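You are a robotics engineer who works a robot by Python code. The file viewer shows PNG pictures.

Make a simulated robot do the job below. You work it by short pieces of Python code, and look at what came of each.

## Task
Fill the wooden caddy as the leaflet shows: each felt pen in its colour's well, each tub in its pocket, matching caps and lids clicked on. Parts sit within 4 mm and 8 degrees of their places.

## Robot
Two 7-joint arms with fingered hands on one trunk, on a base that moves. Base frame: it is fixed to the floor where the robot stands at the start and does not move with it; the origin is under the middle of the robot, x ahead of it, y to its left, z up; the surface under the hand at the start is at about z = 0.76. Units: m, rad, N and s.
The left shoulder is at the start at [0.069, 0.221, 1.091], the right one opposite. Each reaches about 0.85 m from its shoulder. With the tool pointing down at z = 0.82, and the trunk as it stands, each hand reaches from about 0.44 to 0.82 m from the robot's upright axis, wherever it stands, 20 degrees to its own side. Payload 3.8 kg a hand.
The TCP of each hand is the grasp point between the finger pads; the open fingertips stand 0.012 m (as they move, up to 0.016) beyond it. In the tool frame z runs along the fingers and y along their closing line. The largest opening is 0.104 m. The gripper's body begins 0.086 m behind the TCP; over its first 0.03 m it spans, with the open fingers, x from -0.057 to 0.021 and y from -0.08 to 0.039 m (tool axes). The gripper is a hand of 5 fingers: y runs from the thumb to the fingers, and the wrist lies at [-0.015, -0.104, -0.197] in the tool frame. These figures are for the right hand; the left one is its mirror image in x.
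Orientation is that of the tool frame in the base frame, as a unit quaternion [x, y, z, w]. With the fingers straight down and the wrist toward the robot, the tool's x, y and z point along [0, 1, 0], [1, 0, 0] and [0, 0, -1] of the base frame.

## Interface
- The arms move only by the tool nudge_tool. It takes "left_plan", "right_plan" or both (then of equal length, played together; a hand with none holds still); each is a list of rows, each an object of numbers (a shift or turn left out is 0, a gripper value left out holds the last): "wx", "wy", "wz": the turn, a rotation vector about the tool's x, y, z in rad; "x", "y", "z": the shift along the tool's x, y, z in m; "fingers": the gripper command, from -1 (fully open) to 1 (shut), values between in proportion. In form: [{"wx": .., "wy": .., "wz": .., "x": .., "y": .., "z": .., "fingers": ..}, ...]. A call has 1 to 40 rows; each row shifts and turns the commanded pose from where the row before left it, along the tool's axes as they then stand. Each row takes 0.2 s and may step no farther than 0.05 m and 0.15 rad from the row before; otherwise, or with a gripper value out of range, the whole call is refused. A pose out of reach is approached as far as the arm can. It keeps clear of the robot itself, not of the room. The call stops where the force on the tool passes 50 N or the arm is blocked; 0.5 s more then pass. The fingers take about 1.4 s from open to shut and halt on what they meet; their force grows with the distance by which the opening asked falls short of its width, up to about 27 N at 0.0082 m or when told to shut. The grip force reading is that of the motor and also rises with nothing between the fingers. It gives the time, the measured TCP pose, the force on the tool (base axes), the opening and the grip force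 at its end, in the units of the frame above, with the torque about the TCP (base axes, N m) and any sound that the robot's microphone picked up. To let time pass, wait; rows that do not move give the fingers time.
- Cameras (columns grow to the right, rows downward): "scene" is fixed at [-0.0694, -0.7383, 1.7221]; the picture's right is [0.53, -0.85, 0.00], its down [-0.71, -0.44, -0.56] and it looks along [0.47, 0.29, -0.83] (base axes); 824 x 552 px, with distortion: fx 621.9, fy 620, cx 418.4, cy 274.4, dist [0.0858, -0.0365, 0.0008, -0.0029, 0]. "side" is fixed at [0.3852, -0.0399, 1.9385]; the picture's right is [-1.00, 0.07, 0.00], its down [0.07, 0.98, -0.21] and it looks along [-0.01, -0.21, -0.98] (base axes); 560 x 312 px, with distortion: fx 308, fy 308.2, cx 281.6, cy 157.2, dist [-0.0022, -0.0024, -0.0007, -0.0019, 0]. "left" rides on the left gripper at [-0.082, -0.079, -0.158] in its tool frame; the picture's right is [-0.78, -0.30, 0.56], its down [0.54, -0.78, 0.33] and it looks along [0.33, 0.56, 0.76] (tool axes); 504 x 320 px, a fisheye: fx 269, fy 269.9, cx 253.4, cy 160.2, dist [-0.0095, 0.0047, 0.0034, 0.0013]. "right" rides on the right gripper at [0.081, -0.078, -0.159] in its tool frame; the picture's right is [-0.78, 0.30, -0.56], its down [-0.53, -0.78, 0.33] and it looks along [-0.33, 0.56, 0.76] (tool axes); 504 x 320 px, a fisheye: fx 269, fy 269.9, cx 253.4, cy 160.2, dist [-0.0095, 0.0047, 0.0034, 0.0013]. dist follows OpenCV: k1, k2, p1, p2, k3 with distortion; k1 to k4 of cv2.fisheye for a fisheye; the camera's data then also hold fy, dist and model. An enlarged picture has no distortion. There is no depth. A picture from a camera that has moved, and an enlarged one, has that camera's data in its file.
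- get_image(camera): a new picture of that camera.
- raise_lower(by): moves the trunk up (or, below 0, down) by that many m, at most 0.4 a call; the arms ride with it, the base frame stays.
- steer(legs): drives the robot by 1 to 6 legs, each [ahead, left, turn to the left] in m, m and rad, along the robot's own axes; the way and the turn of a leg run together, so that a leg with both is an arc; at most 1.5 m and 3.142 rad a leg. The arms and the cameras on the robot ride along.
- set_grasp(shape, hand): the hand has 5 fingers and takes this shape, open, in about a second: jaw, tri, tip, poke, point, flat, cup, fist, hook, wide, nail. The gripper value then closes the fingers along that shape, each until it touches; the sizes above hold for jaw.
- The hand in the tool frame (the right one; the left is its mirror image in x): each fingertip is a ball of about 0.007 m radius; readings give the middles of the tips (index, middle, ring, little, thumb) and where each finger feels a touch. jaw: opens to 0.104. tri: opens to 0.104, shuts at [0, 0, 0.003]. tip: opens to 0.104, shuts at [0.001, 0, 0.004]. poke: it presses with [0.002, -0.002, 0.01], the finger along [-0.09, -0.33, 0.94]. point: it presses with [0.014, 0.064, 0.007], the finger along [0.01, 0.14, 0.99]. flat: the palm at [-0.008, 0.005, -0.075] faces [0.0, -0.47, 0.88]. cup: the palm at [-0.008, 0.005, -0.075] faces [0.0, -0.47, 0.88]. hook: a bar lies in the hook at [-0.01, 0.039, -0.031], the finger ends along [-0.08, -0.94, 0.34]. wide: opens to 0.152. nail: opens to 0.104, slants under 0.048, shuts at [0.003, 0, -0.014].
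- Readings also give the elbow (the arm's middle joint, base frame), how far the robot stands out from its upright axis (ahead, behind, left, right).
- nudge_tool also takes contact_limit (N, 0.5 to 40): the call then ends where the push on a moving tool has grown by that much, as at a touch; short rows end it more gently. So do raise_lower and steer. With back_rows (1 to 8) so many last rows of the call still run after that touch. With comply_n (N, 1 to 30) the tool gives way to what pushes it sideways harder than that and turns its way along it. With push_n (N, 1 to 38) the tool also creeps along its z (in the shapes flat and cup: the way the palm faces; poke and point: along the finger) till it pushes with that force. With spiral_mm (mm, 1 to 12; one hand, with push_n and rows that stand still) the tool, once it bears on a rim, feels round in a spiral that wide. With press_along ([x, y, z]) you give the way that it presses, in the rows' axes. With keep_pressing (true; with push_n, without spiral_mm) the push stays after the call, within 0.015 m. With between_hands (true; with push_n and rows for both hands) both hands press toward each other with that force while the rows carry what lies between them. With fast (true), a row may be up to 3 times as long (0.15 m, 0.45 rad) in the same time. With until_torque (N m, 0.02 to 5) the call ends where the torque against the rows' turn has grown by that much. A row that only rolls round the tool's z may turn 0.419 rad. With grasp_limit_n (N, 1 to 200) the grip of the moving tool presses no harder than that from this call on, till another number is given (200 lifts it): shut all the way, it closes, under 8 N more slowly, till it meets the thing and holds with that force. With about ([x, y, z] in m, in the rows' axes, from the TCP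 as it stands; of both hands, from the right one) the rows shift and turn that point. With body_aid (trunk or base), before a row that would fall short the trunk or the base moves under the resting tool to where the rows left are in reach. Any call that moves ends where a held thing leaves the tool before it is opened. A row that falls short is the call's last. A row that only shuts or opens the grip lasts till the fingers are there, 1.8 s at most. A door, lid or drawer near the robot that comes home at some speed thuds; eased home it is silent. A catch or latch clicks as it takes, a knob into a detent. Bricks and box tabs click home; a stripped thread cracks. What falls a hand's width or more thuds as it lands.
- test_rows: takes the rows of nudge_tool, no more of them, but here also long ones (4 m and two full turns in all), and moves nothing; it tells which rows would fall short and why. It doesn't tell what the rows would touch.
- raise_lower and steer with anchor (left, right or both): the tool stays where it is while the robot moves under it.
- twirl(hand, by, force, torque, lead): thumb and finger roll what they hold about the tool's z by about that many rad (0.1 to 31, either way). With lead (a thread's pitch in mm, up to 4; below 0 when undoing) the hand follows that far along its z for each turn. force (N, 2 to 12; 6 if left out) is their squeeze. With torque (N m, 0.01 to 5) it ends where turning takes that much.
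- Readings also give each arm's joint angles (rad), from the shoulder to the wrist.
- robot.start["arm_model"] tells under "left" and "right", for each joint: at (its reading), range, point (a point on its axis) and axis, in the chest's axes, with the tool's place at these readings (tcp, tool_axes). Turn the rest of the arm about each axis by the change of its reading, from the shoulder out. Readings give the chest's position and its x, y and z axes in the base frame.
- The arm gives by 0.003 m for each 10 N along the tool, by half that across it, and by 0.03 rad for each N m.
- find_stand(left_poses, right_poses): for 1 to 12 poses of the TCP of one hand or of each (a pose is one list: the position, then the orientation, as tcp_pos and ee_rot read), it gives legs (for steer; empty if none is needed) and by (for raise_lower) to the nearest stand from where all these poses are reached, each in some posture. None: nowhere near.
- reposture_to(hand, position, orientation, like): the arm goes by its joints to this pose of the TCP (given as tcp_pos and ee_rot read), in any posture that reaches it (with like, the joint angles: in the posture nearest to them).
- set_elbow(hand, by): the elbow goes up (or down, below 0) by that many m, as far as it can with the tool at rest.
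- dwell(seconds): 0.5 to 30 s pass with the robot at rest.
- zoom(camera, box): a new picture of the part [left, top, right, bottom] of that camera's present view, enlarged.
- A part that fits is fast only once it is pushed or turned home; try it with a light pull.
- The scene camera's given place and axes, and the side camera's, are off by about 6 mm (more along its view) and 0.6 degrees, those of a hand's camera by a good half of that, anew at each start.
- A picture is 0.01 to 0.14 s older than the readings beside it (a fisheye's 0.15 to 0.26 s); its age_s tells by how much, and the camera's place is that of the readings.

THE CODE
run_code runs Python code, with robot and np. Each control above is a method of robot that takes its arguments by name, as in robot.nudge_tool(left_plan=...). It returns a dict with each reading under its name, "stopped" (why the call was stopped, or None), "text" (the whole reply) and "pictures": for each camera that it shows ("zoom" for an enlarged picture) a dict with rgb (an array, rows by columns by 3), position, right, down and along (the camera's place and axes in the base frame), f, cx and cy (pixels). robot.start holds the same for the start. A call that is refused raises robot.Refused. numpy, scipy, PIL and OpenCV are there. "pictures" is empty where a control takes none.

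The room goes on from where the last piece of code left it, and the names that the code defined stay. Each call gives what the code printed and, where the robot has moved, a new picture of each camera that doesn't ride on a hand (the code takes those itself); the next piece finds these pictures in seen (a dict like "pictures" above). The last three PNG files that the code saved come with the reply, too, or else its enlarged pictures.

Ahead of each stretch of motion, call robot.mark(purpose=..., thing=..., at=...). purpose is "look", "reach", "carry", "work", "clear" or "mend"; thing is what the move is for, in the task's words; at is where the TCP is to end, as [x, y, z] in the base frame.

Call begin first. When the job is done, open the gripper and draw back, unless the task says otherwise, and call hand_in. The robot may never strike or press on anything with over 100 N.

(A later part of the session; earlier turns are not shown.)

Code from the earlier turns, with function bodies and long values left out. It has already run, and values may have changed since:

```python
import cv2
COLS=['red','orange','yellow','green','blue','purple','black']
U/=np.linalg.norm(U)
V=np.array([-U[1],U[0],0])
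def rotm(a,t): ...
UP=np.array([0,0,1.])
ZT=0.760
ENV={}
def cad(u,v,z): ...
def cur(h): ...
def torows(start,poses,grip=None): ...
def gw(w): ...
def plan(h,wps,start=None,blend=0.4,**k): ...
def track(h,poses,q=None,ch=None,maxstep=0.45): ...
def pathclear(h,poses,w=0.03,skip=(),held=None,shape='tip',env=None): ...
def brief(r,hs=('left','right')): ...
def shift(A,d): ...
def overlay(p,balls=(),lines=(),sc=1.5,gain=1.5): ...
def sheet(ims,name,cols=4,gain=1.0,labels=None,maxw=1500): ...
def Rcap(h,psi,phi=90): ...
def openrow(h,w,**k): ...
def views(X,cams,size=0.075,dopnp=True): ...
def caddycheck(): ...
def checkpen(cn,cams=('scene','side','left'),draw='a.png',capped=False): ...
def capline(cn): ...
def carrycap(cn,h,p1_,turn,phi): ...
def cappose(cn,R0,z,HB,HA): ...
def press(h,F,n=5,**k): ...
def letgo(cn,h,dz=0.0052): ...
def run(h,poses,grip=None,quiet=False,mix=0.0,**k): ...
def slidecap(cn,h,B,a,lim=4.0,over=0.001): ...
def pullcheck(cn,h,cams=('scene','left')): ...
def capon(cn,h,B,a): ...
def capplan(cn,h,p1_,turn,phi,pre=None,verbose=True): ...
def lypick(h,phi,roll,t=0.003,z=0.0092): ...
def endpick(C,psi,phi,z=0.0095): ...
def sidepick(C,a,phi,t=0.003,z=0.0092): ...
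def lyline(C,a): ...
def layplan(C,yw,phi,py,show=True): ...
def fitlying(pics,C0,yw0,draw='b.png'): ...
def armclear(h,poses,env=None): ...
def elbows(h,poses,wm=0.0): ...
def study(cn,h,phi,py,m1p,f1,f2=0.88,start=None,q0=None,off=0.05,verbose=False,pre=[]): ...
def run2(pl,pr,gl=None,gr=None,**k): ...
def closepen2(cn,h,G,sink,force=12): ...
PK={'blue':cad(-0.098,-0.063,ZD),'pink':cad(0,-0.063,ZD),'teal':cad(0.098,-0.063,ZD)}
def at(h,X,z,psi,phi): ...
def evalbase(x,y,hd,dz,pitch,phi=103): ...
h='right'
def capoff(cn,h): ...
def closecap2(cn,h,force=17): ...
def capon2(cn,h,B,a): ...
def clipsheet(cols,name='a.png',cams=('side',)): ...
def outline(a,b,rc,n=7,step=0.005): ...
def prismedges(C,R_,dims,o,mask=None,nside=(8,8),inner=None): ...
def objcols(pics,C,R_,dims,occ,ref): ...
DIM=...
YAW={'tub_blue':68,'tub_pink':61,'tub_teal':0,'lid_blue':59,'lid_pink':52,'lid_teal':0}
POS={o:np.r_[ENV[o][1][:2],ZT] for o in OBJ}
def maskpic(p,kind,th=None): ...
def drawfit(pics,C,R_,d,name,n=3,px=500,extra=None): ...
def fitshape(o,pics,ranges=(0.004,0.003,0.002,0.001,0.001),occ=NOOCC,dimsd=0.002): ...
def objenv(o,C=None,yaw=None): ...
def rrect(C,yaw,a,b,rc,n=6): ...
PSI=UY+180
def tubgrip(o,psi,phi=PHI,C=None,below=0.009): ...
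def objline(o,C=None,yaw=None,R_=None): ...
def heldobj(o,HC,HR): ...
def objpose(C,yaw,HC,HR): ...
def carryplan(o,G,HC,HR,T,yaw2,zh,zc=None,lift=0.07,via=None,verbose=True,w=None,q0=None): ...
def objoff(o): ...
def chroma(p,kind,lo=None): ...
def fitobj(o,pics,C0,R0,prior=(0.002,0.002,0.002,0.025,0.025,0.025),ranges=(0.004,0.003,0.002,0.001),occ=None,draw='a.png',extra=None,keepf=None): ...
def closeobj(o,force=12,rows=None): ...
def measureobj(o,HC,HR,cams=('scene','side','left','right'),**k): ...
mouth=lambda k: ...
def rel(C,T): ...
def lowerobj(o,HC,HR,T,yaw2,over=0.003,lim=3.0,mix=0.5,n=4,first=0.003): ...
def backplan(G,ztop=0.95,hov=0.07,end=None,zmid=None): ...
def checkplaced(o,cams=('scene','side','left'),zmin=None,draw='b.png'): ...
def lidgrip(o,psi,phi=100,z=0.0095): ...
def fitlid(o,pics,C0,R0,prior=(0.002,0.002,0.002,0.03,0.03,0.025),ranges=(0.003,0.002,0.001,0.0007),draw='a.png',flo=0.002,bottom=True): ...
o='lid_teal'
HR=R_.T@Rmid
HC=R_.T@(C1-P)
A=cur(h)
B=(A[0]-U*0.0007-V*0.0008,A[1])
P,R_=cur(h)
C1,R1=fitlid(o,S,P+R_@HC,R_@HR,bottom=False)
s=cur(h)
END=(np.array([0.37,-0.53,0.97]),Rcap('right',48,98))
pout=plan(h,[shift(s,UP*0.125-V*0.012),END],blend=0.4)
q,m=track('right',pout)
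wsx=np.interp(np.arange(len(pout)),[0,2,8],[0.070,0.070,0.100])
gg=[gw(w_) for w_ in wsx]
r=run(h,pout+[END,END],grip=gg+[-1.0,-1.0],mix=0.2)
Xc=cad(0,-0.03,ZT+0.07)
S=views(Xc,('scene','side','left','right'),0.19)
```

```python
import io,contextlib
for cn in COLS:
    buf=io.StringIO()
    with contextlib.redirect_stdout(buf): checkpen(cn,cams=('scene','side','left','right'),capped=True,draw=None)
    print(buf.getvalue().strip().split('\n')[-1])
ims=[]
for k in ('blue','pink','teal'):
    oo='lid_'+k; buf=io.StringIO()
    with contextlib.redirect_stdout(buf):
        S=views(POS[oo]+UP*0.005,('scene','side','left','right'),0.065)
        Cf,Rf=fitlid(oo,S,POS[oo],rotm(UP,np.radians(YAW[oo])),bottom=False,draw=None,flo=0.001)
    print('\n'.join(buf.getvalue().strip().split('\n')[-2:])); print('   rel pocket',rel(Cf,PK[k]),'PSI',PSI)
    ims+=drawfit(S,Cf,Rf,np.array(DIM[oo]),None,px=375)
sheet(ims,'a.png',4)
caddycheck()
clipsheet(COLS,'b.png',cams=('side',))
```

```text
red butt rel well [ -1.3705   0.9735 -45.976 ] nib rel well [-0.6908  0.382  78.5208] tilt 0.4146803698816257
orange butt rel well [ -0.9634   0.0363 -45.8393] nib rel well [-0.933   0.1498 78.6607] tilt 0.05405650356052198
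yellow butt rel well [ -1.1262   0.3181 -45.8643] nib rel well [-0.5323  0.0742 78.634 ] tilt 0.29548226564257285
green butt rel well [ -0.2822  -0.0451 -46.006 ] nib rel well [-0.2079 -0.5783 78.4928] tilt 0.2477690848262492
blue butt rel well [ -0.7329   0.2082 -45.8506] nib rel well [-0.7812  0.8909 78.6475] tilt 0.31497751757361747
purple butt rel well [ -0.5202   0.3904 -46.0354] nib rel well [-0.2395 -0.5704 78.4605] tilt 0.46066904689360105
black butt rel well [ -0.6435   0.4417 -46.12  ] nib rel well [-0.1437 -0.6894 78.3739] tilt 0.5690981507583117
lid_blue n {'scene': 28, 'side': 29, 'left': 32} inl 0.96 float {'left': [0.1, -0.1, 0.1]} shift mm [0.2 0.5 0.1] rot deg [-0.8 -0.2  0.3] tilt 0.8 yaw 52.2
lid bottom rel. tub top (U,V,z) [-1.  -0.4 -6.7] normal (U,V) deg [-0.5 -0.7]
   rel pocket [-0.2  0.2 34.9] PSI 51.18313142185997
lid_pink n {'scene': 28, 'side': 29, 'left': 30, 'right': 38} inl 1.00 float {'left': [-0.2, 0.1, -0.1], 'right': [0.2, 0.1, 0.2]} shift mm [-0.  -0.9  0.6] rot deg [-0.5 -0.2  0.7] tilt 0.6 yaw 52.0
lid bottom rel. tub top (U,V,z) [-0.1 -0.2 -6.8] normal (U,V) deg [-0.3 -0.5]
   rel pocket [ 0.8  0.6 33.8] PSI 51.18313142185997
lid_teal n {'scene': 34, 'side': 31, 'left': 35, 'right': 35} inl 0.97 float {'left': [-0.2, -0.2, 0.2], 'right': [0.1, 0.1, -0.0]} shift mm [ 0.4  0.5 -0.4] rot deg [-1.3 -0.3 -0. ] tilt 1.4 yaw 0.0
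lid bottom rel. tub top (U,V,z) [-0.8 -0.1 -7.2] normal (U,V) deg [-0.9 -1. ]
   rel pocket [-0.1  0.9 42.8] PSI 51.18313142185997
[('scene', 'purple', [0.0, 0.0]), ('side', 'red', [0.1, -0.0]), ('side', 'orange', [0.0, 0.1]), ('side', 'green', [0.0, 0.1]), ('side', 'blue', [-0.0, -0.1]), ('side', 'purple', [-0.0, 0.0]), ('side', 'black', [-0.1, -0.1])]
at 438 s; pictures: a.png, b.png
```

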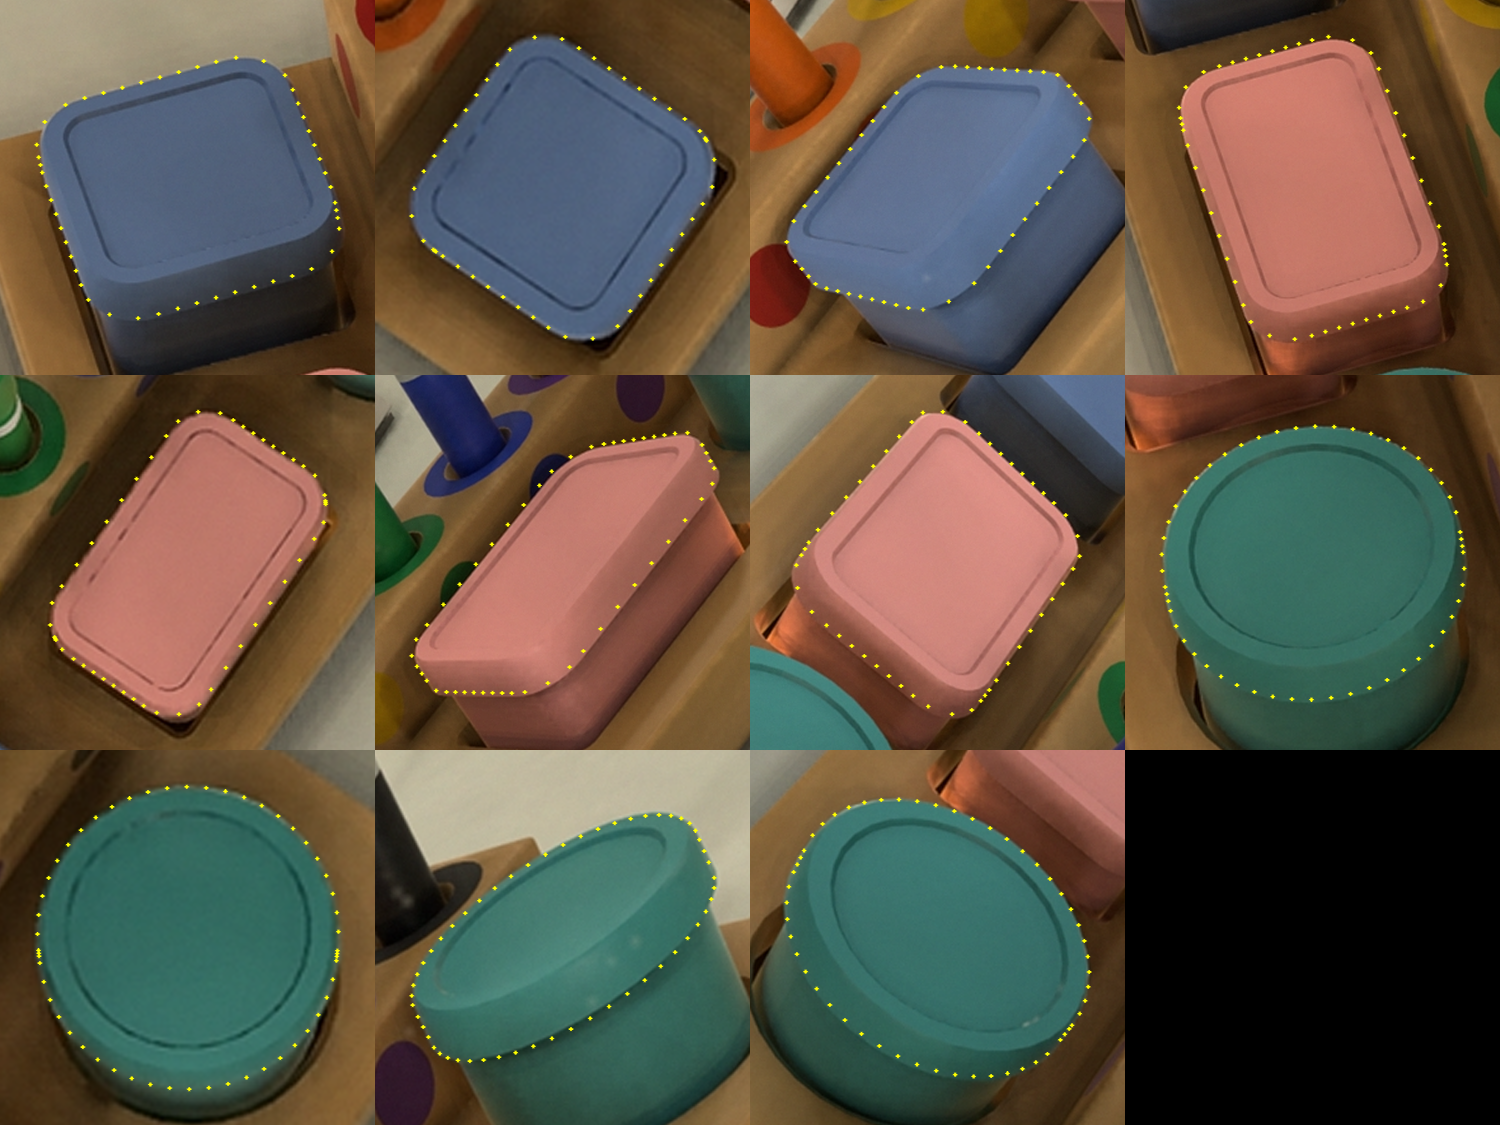

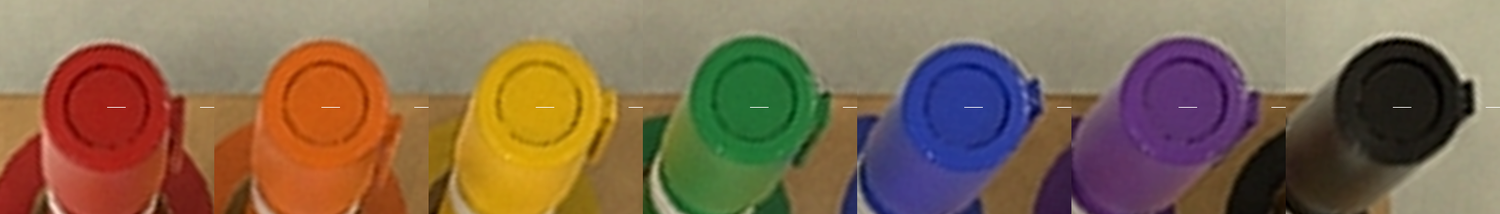

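```python
from PIL import Image
z1=robot.zoom(camera='side',box=[198,88,244,134])['pictures']['zoom']['rgb']
z2=robot.zoom(camera='scene',box=[420,160,490,230])['pictures']['zoom']['rgb']
z3=robot.zoom(camera='side',box=[215,112,305,212])['pictures']['zoom']['rgb']
b=robot.get_image(camera='right')['pictures']['right']['rgb']
def sq(im): 
    k=740/max(im.shape[:2]); im=cv2.resize(np.clip(im*1.4,0,255).astype(np.uint8),None,fx=k,fy=k,interpolation=cv2.INTER_CUBIC); o_=np.zeros((745,745,3),np.uint8); o_[:im.shape[0],:im.shape[1]]=im; return o_
sheet([sq(z1),sq(z2),sq(z3),sq(b)],'a.png',2)
```

```text
at 440 s; pictures: a.png
```

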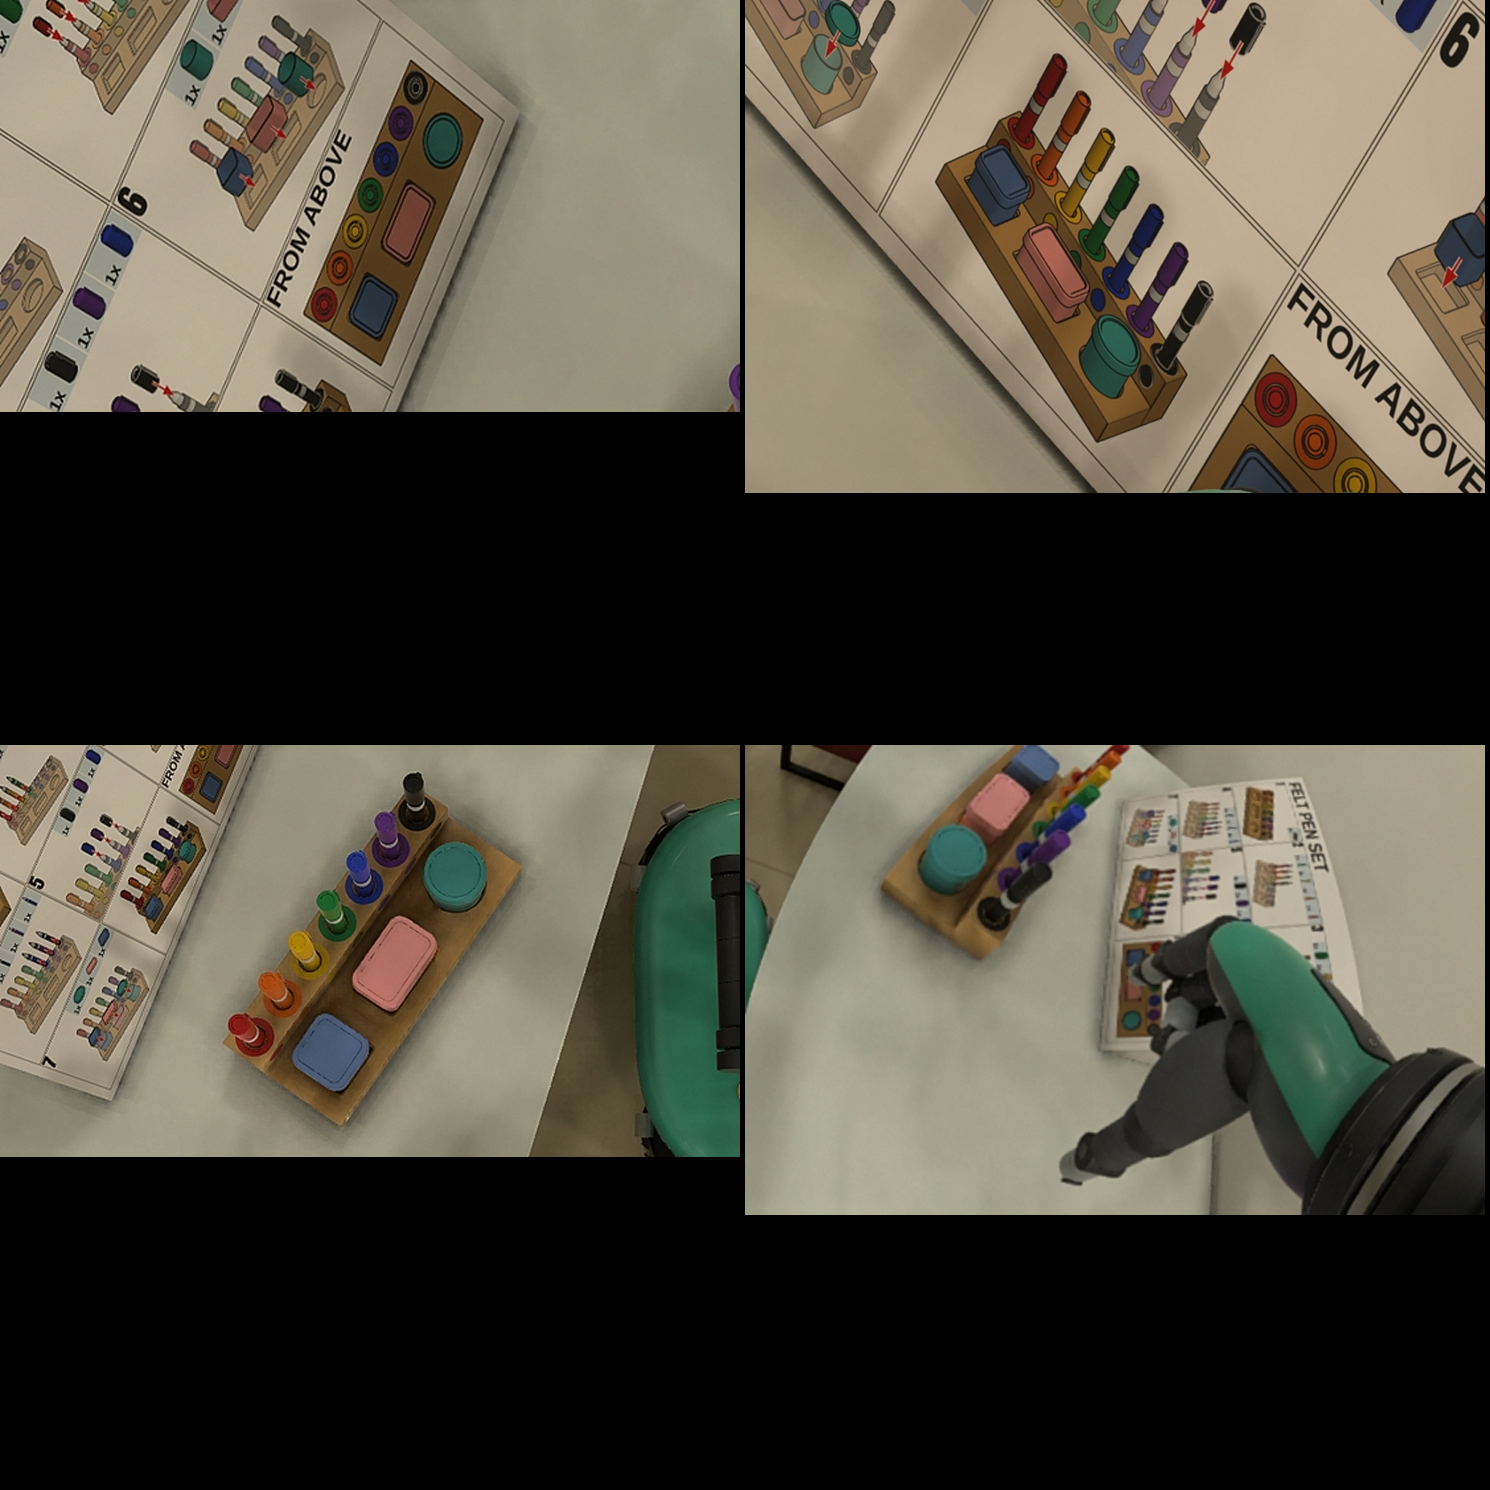

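Request:
hand_in()

```text
Handed in.
```

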